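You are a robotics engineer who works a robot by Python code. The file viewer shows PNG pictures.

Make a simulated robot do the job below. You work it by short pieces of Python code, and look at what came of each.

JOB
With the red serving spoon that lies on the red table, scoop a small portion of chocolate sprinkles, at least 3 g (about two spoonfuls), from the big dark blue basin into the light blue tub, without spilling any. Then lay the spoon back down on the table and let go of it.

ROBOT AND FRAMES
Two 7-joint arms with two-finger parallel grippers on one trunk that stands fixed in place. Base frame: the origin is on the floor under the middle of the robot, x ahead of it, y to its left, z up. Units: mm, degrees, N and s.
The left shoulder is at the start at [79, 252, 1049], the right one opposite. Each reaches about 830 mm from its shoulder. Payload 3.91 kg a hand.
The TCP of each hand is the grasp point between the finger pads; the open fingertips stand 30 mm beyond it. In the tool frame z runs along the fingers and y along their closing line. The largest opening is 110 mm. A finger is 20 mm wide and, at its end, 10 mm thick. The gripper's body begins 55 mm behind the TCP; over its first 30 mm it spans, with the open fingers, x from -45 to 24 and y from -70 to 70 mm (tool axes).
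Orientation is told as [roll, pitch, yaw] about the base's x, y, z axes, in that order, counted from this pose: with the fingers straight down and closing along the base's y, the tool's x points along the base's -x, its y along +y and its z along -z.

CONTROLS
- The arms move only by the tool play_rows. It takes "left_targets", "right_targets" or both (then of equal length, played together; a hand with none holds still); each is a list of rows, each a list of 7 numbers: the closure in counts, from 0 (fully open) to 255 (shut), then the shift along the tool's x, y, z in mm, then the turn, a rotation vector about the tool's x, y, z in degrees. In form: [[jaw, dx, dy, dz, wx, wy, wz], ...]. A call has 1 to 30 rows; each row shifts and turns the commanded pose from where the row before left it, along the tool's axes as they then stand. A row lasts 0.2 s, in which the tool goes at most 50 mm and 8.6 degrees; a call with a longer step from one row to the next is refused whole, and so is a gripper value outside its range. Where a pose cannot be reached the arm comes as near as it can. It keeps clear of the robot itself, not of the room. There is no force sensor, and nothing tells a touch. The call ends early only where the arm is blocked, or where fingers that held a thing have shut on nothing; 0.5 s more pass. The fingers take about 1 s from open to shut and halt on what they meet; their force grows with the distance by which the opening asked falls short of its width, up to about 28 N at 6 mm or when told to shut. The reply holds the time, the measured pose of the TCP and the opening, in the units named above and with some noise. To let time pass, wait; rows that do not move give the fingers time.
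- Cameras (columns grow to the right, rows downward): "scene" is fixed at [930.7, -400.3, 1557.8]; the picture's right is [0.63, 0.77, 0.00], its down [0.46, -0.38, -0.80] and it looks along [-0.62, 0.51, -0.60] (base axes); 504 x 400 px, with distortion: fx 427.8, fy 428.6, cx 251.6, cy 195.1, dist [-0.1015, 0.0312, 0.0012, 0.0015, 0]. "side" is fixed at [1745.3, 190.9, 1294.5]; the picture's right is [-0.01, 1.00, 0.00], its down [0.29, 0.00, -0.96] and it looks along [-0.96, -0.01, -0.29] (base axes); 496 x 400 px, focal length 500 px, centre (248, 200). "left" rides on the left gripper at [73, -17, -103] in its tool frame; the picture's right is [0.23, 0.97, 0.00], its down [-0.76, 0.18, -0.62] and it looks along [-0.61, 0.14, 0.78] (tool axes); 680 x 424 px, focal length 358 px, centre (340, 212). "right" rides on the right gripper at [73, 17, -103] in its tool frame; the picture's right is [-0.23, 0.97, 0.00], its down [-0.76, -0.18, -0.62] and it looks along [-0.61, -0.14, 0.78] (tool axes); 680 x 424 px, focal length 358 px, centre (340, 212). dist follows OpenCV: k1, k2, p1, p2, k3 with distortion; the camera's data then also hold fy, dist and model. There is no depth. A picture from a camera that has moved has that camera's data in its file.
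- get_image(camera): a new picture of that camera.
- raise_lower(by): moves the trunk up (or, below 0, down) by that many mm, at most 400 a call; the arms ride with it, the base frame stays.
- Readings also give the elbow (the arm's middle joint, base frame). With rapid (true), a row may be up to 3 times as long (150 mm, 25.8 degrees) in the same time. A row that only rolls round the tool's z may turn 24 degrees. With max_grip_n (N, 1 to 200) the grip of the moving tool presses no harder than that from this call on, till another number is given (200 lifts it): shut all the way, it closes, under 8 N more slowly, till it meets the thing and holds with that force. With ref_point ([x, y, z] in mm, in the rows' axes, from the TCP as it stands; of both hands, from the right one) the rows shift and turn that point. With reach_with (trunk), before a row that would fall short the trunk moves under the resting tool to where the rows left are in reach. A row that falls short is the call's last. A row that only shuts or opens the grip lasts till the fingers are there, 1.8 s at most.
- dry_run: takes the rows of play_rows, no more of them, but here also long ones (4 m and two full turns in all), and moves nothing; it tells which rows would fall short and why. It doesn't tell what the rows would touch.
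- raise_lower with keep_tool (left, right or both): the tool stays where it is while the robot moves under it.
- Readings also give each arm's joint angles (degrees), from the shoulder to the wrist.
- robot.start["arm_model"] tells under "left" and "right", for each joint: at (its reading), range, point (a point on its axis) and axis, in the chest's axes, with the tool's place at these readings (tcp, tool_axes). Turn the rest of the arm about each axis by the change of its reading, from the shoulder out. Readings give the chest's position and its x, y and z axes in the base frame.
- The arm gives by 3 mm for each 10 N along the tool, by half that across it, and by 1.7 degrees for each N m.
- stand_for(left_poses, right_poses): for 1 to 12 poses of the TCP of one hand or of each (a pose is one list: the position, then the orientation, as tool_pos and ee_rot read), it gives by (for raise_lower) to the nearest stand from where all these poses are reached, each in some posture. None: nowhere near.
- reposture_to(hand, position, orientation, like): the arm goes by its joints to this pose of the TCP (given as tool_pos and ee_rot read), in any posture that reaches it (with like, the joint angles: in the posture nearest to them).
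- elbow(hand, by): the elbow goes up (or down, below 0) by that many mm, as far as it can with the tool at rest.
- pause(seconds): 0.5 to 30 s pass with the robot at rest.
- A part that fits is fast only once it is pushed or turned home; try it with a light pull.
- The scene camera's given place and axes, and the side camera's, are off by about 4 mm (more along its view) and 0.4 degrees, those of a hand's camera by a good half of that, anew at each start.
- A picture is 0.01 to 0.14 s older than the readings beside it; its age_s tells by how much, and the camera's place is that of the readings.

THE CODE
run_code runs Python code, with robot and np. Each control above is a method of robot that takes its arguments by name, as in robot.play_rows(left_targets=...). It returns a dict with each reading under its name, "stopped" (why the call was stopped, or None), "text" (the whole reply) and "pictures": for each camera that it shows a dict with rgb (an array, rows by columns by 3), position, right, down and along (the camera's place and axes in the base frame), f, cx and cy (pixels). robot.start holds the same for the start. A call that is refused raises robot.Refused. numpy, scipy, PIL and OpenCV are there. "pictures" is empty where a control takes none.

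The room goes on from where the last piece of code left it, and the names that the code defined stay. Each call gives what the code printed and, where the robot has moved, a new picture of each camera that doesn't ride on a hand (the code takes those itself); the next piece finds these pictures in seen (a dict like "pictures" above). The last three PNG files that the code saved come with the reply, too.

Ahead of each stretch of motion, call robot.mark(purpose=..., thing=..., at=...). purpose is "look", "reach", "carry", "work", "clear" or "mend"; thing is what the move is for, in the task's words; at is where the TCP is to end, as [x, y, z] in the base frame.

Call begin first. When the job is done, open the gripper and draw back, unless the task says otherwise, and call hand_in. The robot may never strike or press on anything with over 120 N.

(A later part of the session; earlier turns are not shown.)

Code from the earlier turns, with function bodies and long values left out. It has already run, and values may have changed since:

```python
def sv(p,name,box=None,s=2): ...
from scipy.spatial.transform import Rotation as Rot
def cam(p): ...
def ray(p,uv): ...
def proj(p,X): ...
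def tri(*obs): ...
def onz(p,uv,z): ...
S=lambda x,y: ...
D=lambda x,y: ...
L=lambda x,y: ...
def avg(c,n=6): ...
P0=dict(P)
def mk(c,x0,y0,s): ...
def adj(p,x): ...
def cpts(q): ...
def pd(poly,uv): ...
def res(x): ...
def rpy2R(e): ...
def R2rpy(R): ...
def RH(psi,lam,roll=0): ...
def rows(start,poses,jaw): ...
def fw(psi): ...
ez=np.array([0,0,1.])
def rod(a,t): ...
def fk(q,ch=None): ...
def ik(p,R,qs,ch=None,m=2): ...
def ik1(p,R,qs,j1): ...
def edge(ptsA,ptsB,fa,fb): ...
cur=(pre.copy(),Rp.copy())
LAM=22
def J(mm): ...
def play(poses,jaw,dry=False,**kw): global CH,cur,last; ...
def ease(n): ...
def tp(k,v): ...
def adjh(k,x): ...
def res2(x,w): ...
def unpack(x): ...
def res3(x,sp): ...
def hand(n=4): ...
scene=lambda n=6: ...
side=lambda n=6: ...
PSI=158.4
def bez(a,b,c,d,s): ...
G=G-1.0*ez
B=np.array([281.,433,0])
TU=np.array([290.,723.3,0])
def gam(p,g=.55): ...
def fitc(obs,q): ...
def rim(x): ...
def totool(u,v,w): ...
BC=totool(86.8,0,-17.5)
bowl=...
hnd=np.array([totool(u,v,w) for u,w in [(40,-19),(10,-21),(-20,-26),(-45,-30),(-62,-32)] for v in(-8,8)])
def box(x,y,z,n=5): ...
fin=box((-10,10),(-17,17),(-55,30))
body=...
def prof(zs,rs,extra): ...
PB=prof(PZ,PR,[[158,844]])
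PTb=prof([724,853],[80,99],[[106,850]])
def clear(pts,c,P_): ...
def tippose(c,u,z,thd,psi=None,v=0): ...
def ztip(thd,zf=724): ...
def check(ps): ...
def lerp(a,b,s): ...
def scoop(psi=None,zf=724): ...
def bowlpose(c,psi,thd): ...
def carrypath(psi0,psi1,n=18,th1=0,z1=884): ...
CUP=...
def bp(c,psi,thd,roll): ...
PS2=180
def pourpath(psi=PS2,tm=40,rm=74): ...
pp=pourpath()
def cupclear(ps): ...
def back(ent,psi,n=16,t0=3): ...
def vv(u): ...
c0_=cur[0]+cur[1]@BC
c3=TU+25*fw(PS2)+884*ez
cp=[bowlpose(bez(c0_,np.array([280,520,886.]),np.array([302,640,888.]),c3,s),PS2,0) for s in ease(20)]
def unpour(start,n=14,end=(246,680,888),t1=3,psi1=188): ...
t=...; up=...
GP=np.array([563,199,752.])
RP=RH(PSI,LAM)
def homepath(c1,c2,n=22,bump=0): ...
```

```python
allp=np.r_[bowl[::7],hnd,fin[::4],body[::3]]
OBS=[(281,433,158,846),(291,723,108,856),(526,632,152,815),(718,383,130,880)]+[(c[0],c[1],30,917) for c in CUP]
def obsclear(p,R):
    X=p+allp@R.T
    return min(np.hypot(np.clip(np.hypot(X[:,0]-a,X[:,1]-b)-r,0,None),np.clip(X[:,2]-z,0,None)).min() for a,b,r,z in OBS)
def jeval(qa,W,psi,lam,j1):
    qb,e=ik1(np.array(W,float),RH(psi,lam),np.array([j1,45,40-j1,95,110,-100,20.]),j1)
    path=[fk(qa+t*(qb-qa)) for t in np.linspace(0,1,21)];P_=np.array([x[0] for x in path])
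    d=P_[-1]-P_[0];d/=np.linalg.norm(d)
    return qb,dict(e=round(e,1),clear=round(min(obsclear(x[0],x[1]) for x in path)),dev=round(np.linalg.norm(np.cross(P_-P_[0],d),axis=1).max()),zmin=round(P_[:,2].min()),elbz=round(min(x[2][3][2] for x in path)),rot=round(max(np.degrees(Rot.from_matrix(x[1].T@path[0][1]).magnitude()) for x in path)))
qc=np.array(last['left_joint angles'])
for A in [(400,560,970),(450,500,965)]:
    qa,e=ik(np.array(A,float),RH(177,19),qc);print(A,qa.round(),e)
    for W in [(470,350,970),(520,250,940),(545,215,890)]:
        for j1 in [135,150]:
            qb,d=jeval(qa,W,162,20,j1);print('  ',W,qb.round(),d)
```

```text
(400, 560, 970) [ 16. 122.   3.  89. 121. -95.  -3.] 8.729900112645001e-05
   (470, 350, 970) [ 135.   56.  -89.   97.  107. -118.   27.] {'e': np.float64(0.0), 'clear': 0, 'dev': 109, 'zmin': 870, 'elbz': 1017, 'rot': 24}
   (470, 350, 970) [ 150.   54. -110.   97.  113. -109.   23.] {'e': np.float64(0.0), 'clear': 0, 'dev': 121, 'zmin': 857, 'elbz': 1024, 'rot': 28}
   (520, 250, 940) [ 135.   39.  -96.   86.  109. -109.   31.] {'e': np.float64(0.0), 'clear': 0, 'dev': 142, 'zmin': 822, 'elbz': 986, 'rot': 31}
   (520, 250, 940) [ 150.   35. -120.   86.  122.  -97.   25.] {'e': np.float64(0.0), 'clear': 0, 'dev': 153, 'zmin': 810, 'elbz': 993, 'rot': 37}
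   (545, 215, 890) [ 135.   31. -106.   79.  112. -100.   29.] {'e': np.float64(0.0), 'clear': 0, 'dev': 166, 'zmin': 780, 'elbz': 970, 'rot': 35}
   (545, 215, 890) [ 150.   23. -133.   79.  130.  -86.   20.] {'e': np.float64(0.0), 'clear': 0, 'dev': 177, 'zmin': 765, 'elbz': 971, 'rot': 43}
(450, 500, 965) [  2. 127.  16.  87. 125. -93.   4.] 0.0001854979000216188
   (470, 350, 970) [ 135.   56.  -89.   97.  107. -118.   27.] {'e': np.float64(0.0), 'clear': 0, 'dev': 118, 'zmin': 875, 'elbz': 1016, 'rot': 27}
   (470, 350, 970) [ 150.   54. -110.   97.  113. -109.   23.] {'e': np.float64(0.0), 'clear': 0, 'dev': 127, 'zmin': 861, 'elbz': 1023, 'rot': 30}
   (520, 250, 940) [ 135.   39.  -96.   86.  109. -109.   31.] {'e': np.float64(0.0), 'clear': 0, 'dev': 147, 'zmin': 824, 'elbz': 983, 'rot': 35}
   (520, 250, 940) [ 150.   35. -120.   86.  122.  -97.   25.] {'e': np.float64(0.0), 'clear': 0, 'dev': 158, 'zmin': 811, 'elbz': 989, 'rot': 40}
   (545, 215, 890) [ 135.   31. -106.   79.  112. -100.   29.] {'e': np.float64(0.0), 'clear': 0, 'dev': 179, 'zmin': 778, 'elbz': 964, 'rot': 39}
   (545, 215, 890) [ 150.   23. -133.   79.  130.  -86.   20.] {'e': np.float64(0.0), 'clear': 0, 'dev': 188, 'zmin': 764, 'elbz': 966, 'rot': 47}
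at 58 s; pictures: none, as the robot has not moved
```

```python
def jeval2(qa,W,psi,lam,j1):
    qb,e=ik1(np.array(W,float),RH(psi,lam),np.array([j1,90,40-j1,115,100,-105,20.]),j1)
    path=[fk(qa+t*(qb-qa)) for t in np.linspace(0,1,21)];P_=np.array([x[0] for x in path])
    d=P_[-1]-P_[0];d/=np.linalg.norm(d)
    return qb,dict(e=round(float(e),1),clear=round(min(obsclear(x[0],x[1]) for x in path)),c0=round(obsclear(*path[0][:2])),dev=round(np.linalg.norm(np.cross(P_-P_[0],d),axis=1).max()),zmin=round(P_[:,2].min()),elbz=round(min(x[2][3][2] for x in path)),mid=P_[10].round().tolist())
for W,psi,lam in [((360,500,940),175,10),((360,500,960),175,12),((370,450,950),172,14),((380,420,950),170,15),((390,400,960),168,15),((370,450,930),172,16)]:
    for j1 in [125,140]:
        qb,d=jeval2(qc,W,psi,lam,j1);print(W,lam,qb.round(),d)
```

```text
(360, 500, 940) 10 [ 125.   90.  -78.  112.   99. -112.   19.] {'e': 0.0, 'clear': 5, 'c0': 16, 'dev': 34, 'zmin': 896, 'elbz': 1055, 'mid': [322.0, 606.0, 896.0]}
(360, 500, 940) 10 [ 140.   90.  -93.  112.   99. -113.   19.] {'e': 0.0, 'clear': 2, 'c0': 16, 'dev': 40, 'zmin': 891, 'elbz': 1053, 'mid': [317.0, 607.0, 891.0]}
(360, 500, 960) 12 [ 125.   88.  -75.  110.  100. -117.   19.] {'e': 0.0, 'clear': 9, 'c0': 16, 'dev': 35, 'zmin': 901, 'elbz': 1056, 'mid': [324.0, 602.0, 903.0]}
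(360, 500, 960) 12 [ 140.   88.  -90.  110.  101. -117.   19.] {'e': 0.0, 'clear': 7, 'c0': 16, 'dev': 41, 'zmin': 897, 'elbz': 1054, 'mid': [319.0, 603.0, 897.0]}
(370, 450, 950) 14 [ 125.   83.  -77.  114.  103. -116.   27.] {'e': 0.0, 'clear': 0, 'c0': 16, 'dev': 45, 'zmin': 885, 'elbz': 1049, 'mid': [333.0, 576.0, 886.0]}
(370, 450, 950) 14 [ 140.   83.  -93.  114.  104. -115.   26.] {'e': 0.0, 'clear': 0, 'c0': 16, 'dev': 51, 'zmin': 879, 'elbz': 1051, 'mid': [331.0, 575.0, 880.0]}
(380, 420, 950) 15 [ 125.   78.  -77.  115.  105. -117.   31.] {'e': 0.0, 'clear': 0, 'c0': 16, 'dev': 53, 'zmin': 875, 'elbz': 1042, 'mid': [341.0, 559.0, 876.0]}
(380, 420, 950) 15 [ 140.   78.  -94.  115.  106. -113.   30.] {'e': 0.0, 'clear': 0, 'c0': 16, 'dev': 60, 'zmin': 869, 'elbz': 1046, 'mid': [341.0, 558.0, 870.0]}
(390, 400, 960) 15 [ 125.   74.  -75.  115.  106. -118.   33.] {'e': 0.0, 'clear': 0, 'c0': 16, 'dev': 60, 'zmin': 872, 'elbz': 1036, 'mid': [349.0, 548.0, 874.0]}
(390, 400, 960) 15 [ 140.   75.  -92.  115.  108. -114.   31.] {'e': 0.0, 'clear': 0, 'c0': 16, 'dev': 67, 'zmin': 865, 'elbz': 1042, 'mid': [350.0, 546.0, 867.0]}
(370, 450, 930) 16 [ 125.   83.  -81.  114.  102. -115.   26.] {'e': 0.0, 'clear': 0, 'c0': 16, 'dev': 48, 'zmin': 875, 'elbz': 1047, 'mid': [330.0, 577.0, 875.0]}
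(370, 450, 930) 16 [ 140.   83.  -97.  114.  103. -113.   26.] {'e': 0.0, 'clear': 0, 'c0': 16, 'dev': 55, 'zmin': 868, 'elbz': 1049, 'mid': [328.0, 576.0, 868.0]}
at 58 s; pictures: none, as the robot has not moved
```

```python
A=np.array([348,480,955.])
p0=cur[0];pa=[(bez(p0,p0+np.array([5,-50,30]),A+np.array([-8,70,0]),A,s),RH(188+(172-188)*s,19-14*s)) for s in ease(9)]
print([round(obsclear(*x)) for x in pa])
t=play(pa,255,dry=True)
if 'short' not in t:
    robot.mark(purpose='carry',thing='red serving spoon back to the table',at=GP.tolist())
    play(pa,255)
qc=np.array(last['left_joint angles'])
play([(np.array([400,385,940.]),RH(166,12)),(np.array([520,240,900.]),RH(160,20)),(GP,RP)],255,dry=True)
for W,psi,lam in [((385,410,955),168,9),((400,385,950),166,10),((420,360,945),165,12)]:
    for j1 in [125,135]:
        qb,d=jeval2(qc,W,psi,lam,j1);print(W,lam,qb.round(),d)
```

```text
[19, 25, 32, 39, 51, 53, 52, 51, 50]
n 9 max step 38.6 3.5
every row is in reach
n 9 max step 38.6 3.5
stopped None t 60.5 pos [348.8 479.  955.5] err [ 0.8 -1.   0.5] [-0.19  0.3  -0.1 ] open 12.0 [47.2, 117.3, -15.5, 119.0, 114.6, -83.0, 11.4] [72.7, 550.2, 1195.5]
n 3 max step 192.4 10.0
every row is in reach
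(385, 410, 955) 9 [ 125.   79.  -75.  118.  103. -113.   30.] {'e': 0.0, 'clear': 22, 'c0': 50, 'dev': 34, 'zmin': 924, 'elbz': 1051, 'mid': [340.0, 465.0, 925.0]}
(385, 410, 955) 9 [ 135.   79.  -86.  118.  104. -111.   29.] {'e': 0.0, 'clear': 18, 'c0': 50, 'dev': 38, 'zmin': 920, 'elbz': 1054, 'mid': [340.0, 464.0, 921.0]}
(400, 385, 950) 10 [ 125.   74.  -76.  117.  103. -112.   32.] {'e': 0.0, 'clear': 15, 'c0': 50, 'dev': 40, 'zmin': 915, 'elbz': 1045, 'mid': [348.0, 454.0, 917.0]}
(400, 385, 950) 10 [ 135.   74.  -88.  117.  105. -109.   31.] {'e': 0.0, 'clear': 10, 'c0': 50, 'dev': 44, 'zmin': 911, 'elbz': 1049, 'mid': [348.0, 452.0, 912.0]}
(420, 360, 945) 12 [ 125.   68.  -78.  114.  103. -113.   34.] {'e': 0.0, 'clear': 7, 'c0': 50, 'dev': 47, 'zmin': 906, 'elbz': 1037, 'mid': [359.0, 445.0, 907.0]}
(420, 360, 945) 12 [ 135.   68.  -90.  114.  105. -109.   33.] {'e': 0.0, 'clear': 2, 'c0': 50, 'dev': 51, 'zmin': 901, 'elbz': 1043, 'mid': [359.0, 440.0, 902.0]}
at 60 s; pictures: scene, side
```

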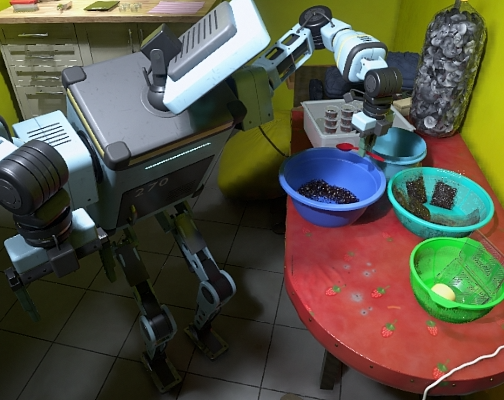

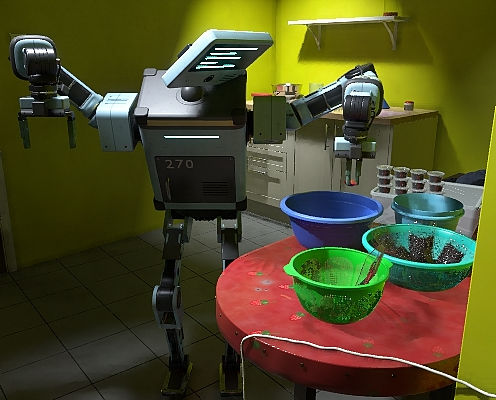

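```python
def homepath(n=18,psi0=172,lam0=5,end=None):
    p0=cur[0];out=[];end=GP if end is None else end
    for s in ease(n):
        p=bez(p0,p0+np.array([60,-120,-15.]),np.array([555,205,960.]),end,s);w=min(1,s/.85)
        out.append((p,RH(psi0+(PSI-psi0)*w,lam0+(LAM-lam0)*np.sin(w*np.pi/2))))
    return out
hp=homepath(end=GP+6*ez);print([round(obsclear(*x)) for x in hp]);t=play(hp+[(GP,RP)],255,dry=True)
```

```text
[50, 50, 51, 52, 53, 53, 53, 49, 43, 39, 43, 46, 33, 33, 32, 33, 34, 34]
n 19 max step 37.5 2.4
every row is in reach
at 60 s; pictures: scene, side
```

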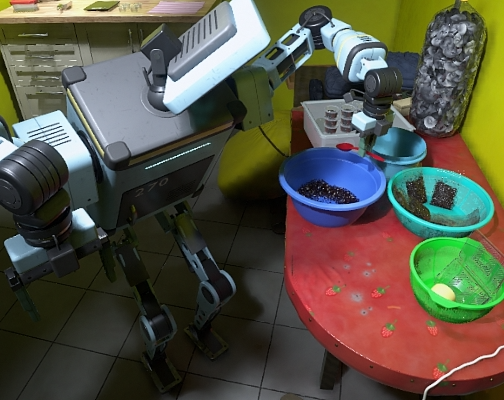

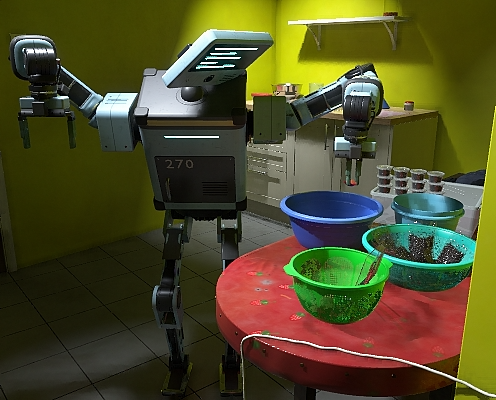

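```python
GP=np.array([563,199,751.7])
hp=homepath(n=20);t=play(hp,255,dry=True);print([p[2].round(1) for p,R in hp[-5:]])
if 'short' not in t:
    robot.mark(purpose='carry',thing='red serving spoon back to the table',at=GP.tolist())
    play(hp,255)
    H14=hand();sv(H14,'a.png',None,2);sd=side();sv(sd,'b.png',(206,205,316,310),9)
```

```text
n 20 max step 33.8 2.2
every row is in reach
[np.float64(809.6), np.float64(787.2), np.float64(768.7), np.float64(756.2), np.float64(751.7)]
n 20 max step 33.8 2.2
stopped None t 68.2 pos [563.4 199.3 751.7] err [0.4 0.3 0. ] [-0.1 -0.1 -0. ] open 12.0 [120.5, 22.0, -109.0, 66.0, 104.2, -91.4, 20.5] [397.2, 350.3, 1027.4]
at 68 s; pictures: scene, side, a.png, b.png
```

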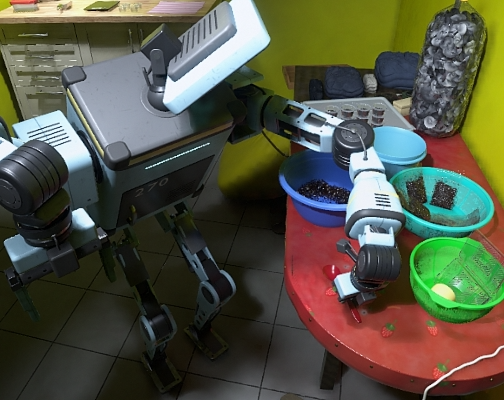

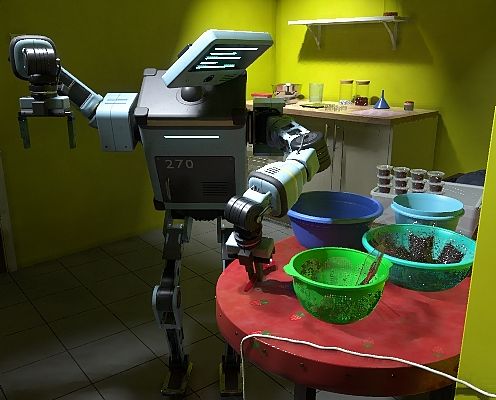

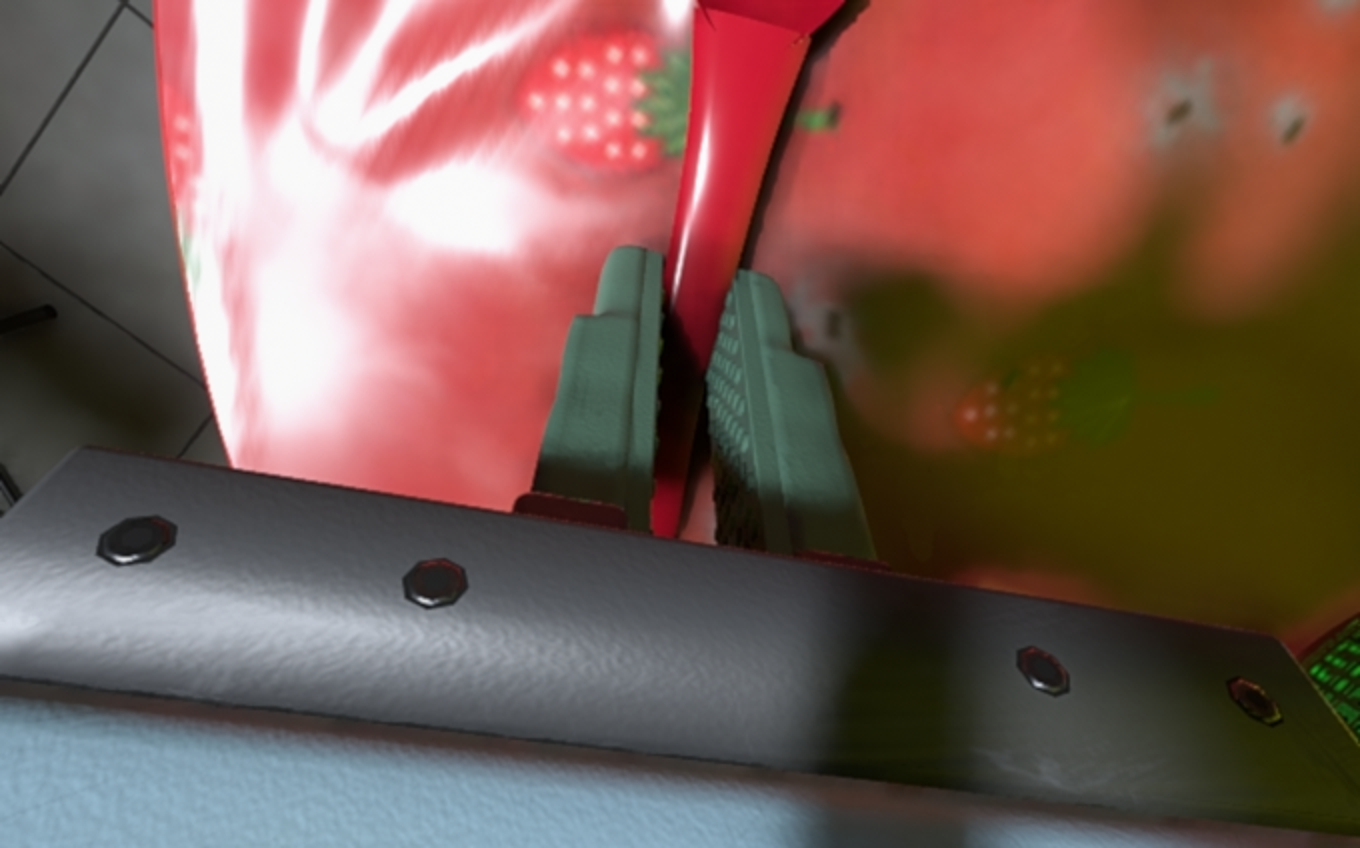

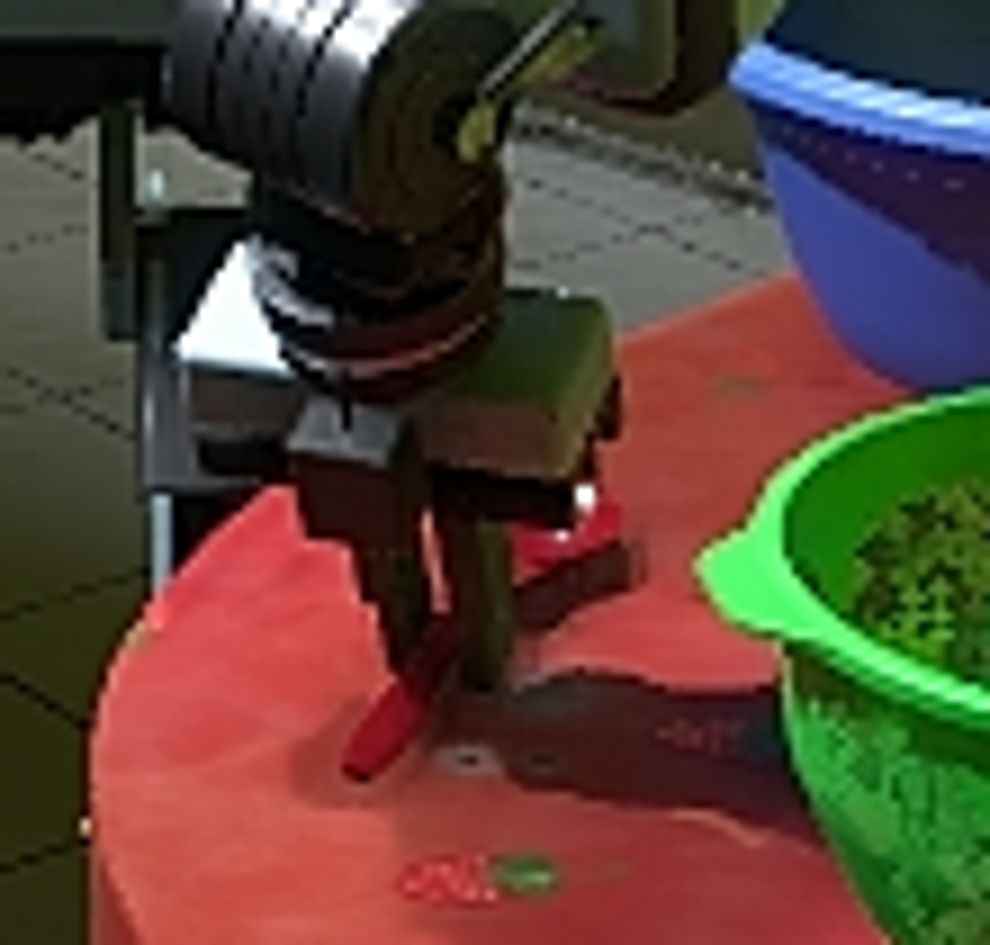

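```python
END=np.array([525,200,895.])
ps=[(GP,RP)]+[(bez(GP,GP+50*ez,END+np.array([15,0,-45.]),END,s),RH(PSI,LAM-3*s)) for s in ease(8)]
js=[J(42)]+[J(x) for x in [48,60,75,90,105,110,110,110]]
t=play(ps,js,dry=True)
if 'short' not in t:
    robot.mark(purpose='clear',thing='red serving spoon',at=END.tolist())
    play(ps,js)
    H15=hand();sv(H15,'a.png',None,2);sc=scene();sd=side()
    sv({'rgb':np.concatenate([P0['scene']['rgb'][80:400,264:504],sc['rgb'][80:400,264:504]],1)},'b.png',None,3)
    sv({'rgb':np.concatenate([P0['side']['rgb'][150:350,206:496],sd['rgb'][150:350,206:496]],0)},'c.png',None,3)
```

```text
n 9 max step 27.6 0.6
every row is in reach
n 9 max step 27.6 0.6
stopped None t 71.0 pos [524.9 200.5 896.1] err [-0.1  0.5  1.1] [0.03 0.1  0.19] open 109.7 [134.6, 31.6, -103.1, 85.6, 110.2, -100.4, 31.0] [371.0, 399.6, 1102.7]
at 71 s; pictures: scene, side, a.png, b.png, c.png
```

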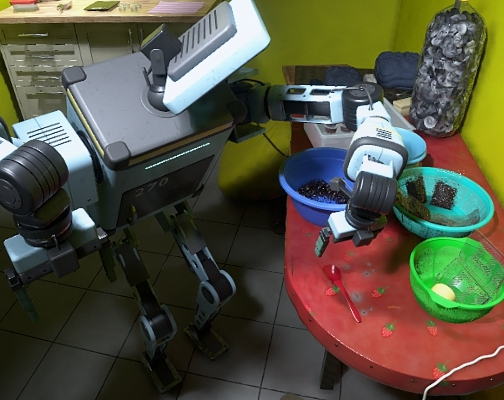

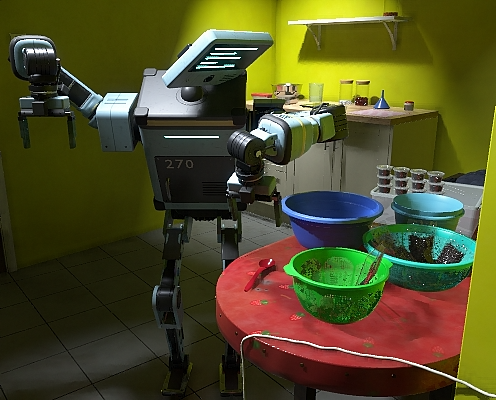

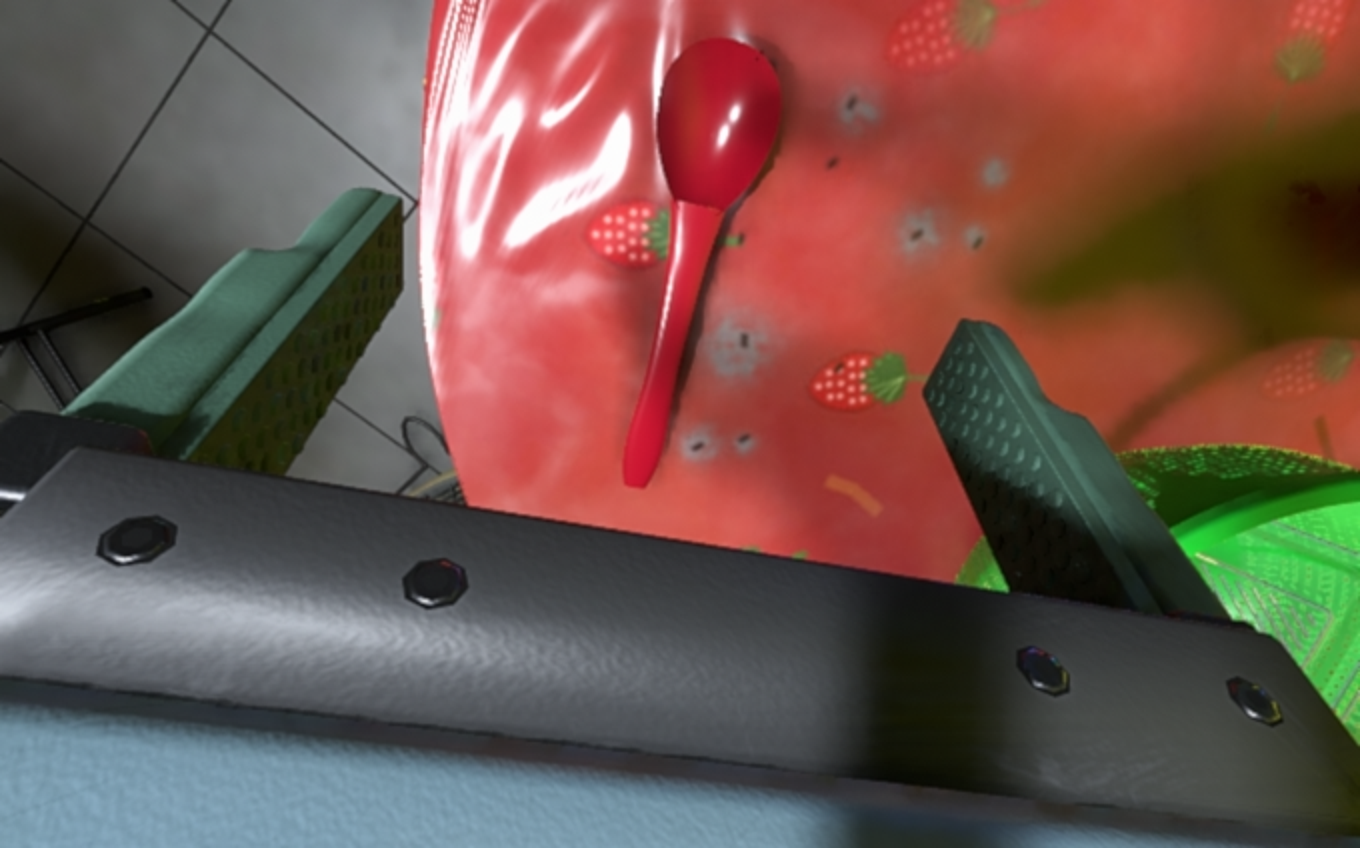

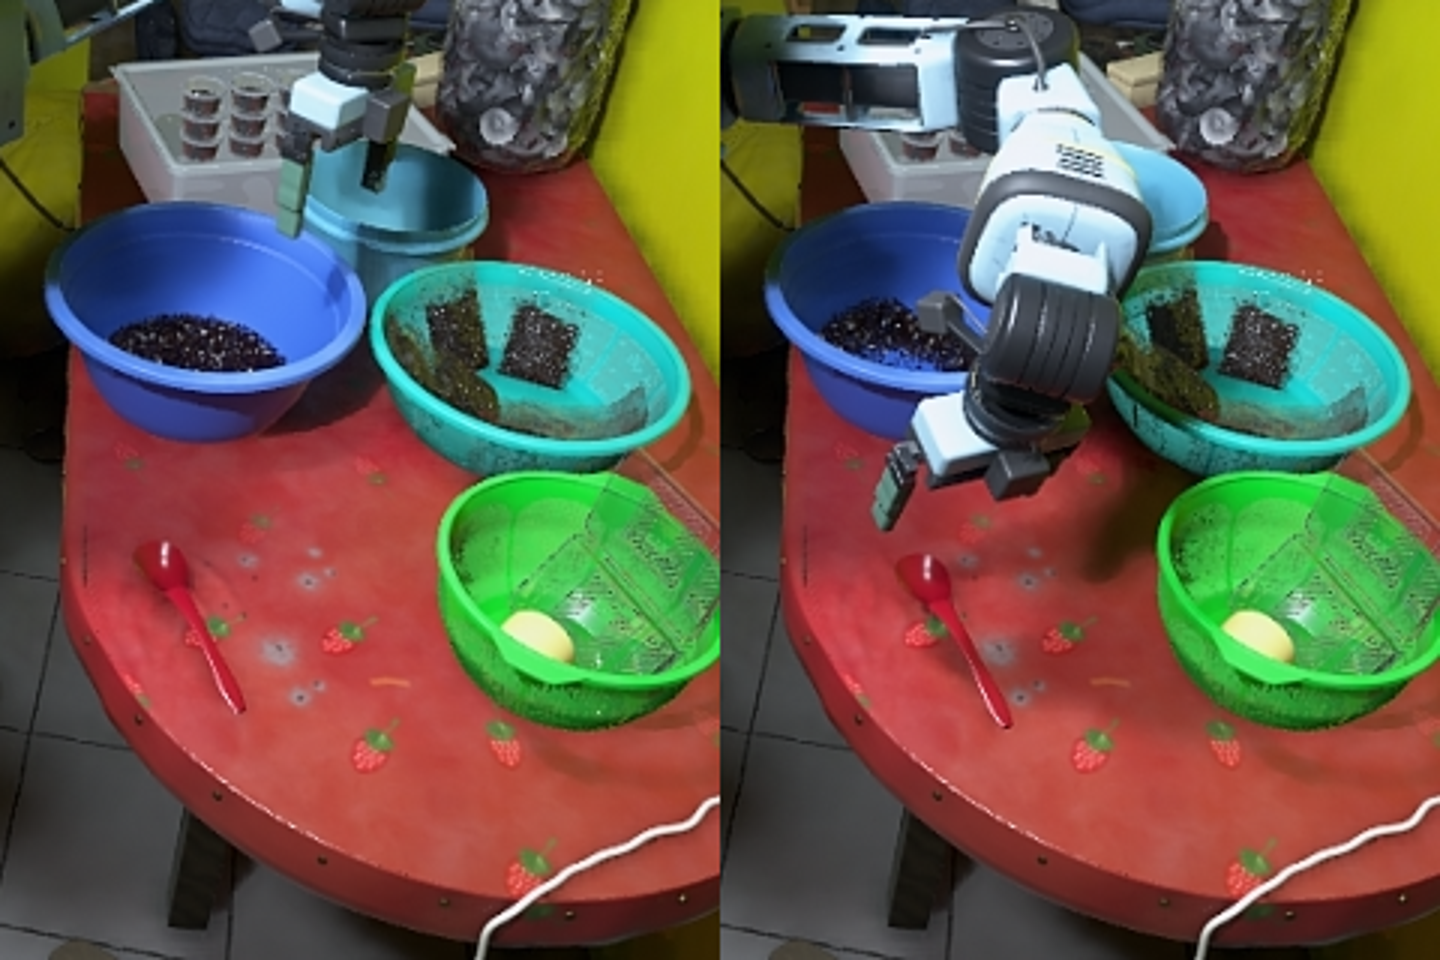

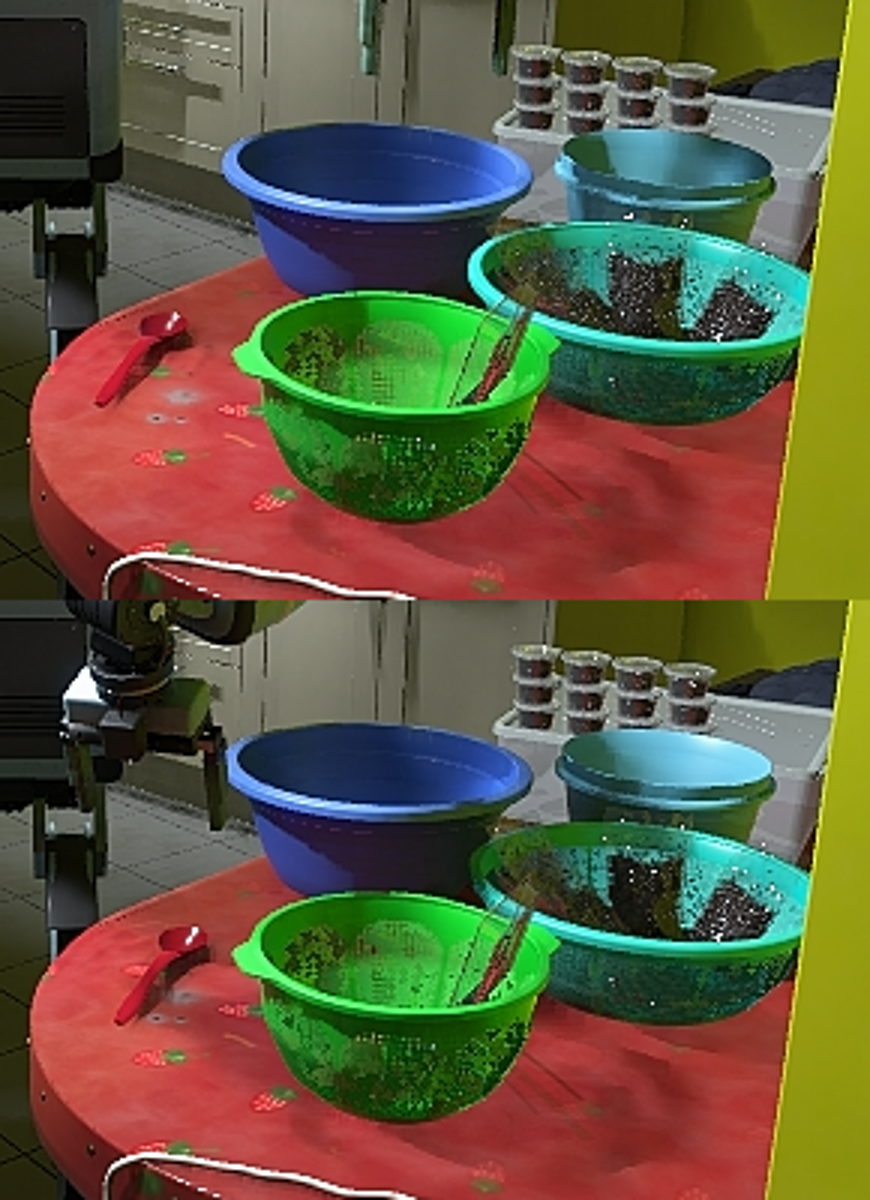

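Request:
hand_in()

```text
Handed in.
```

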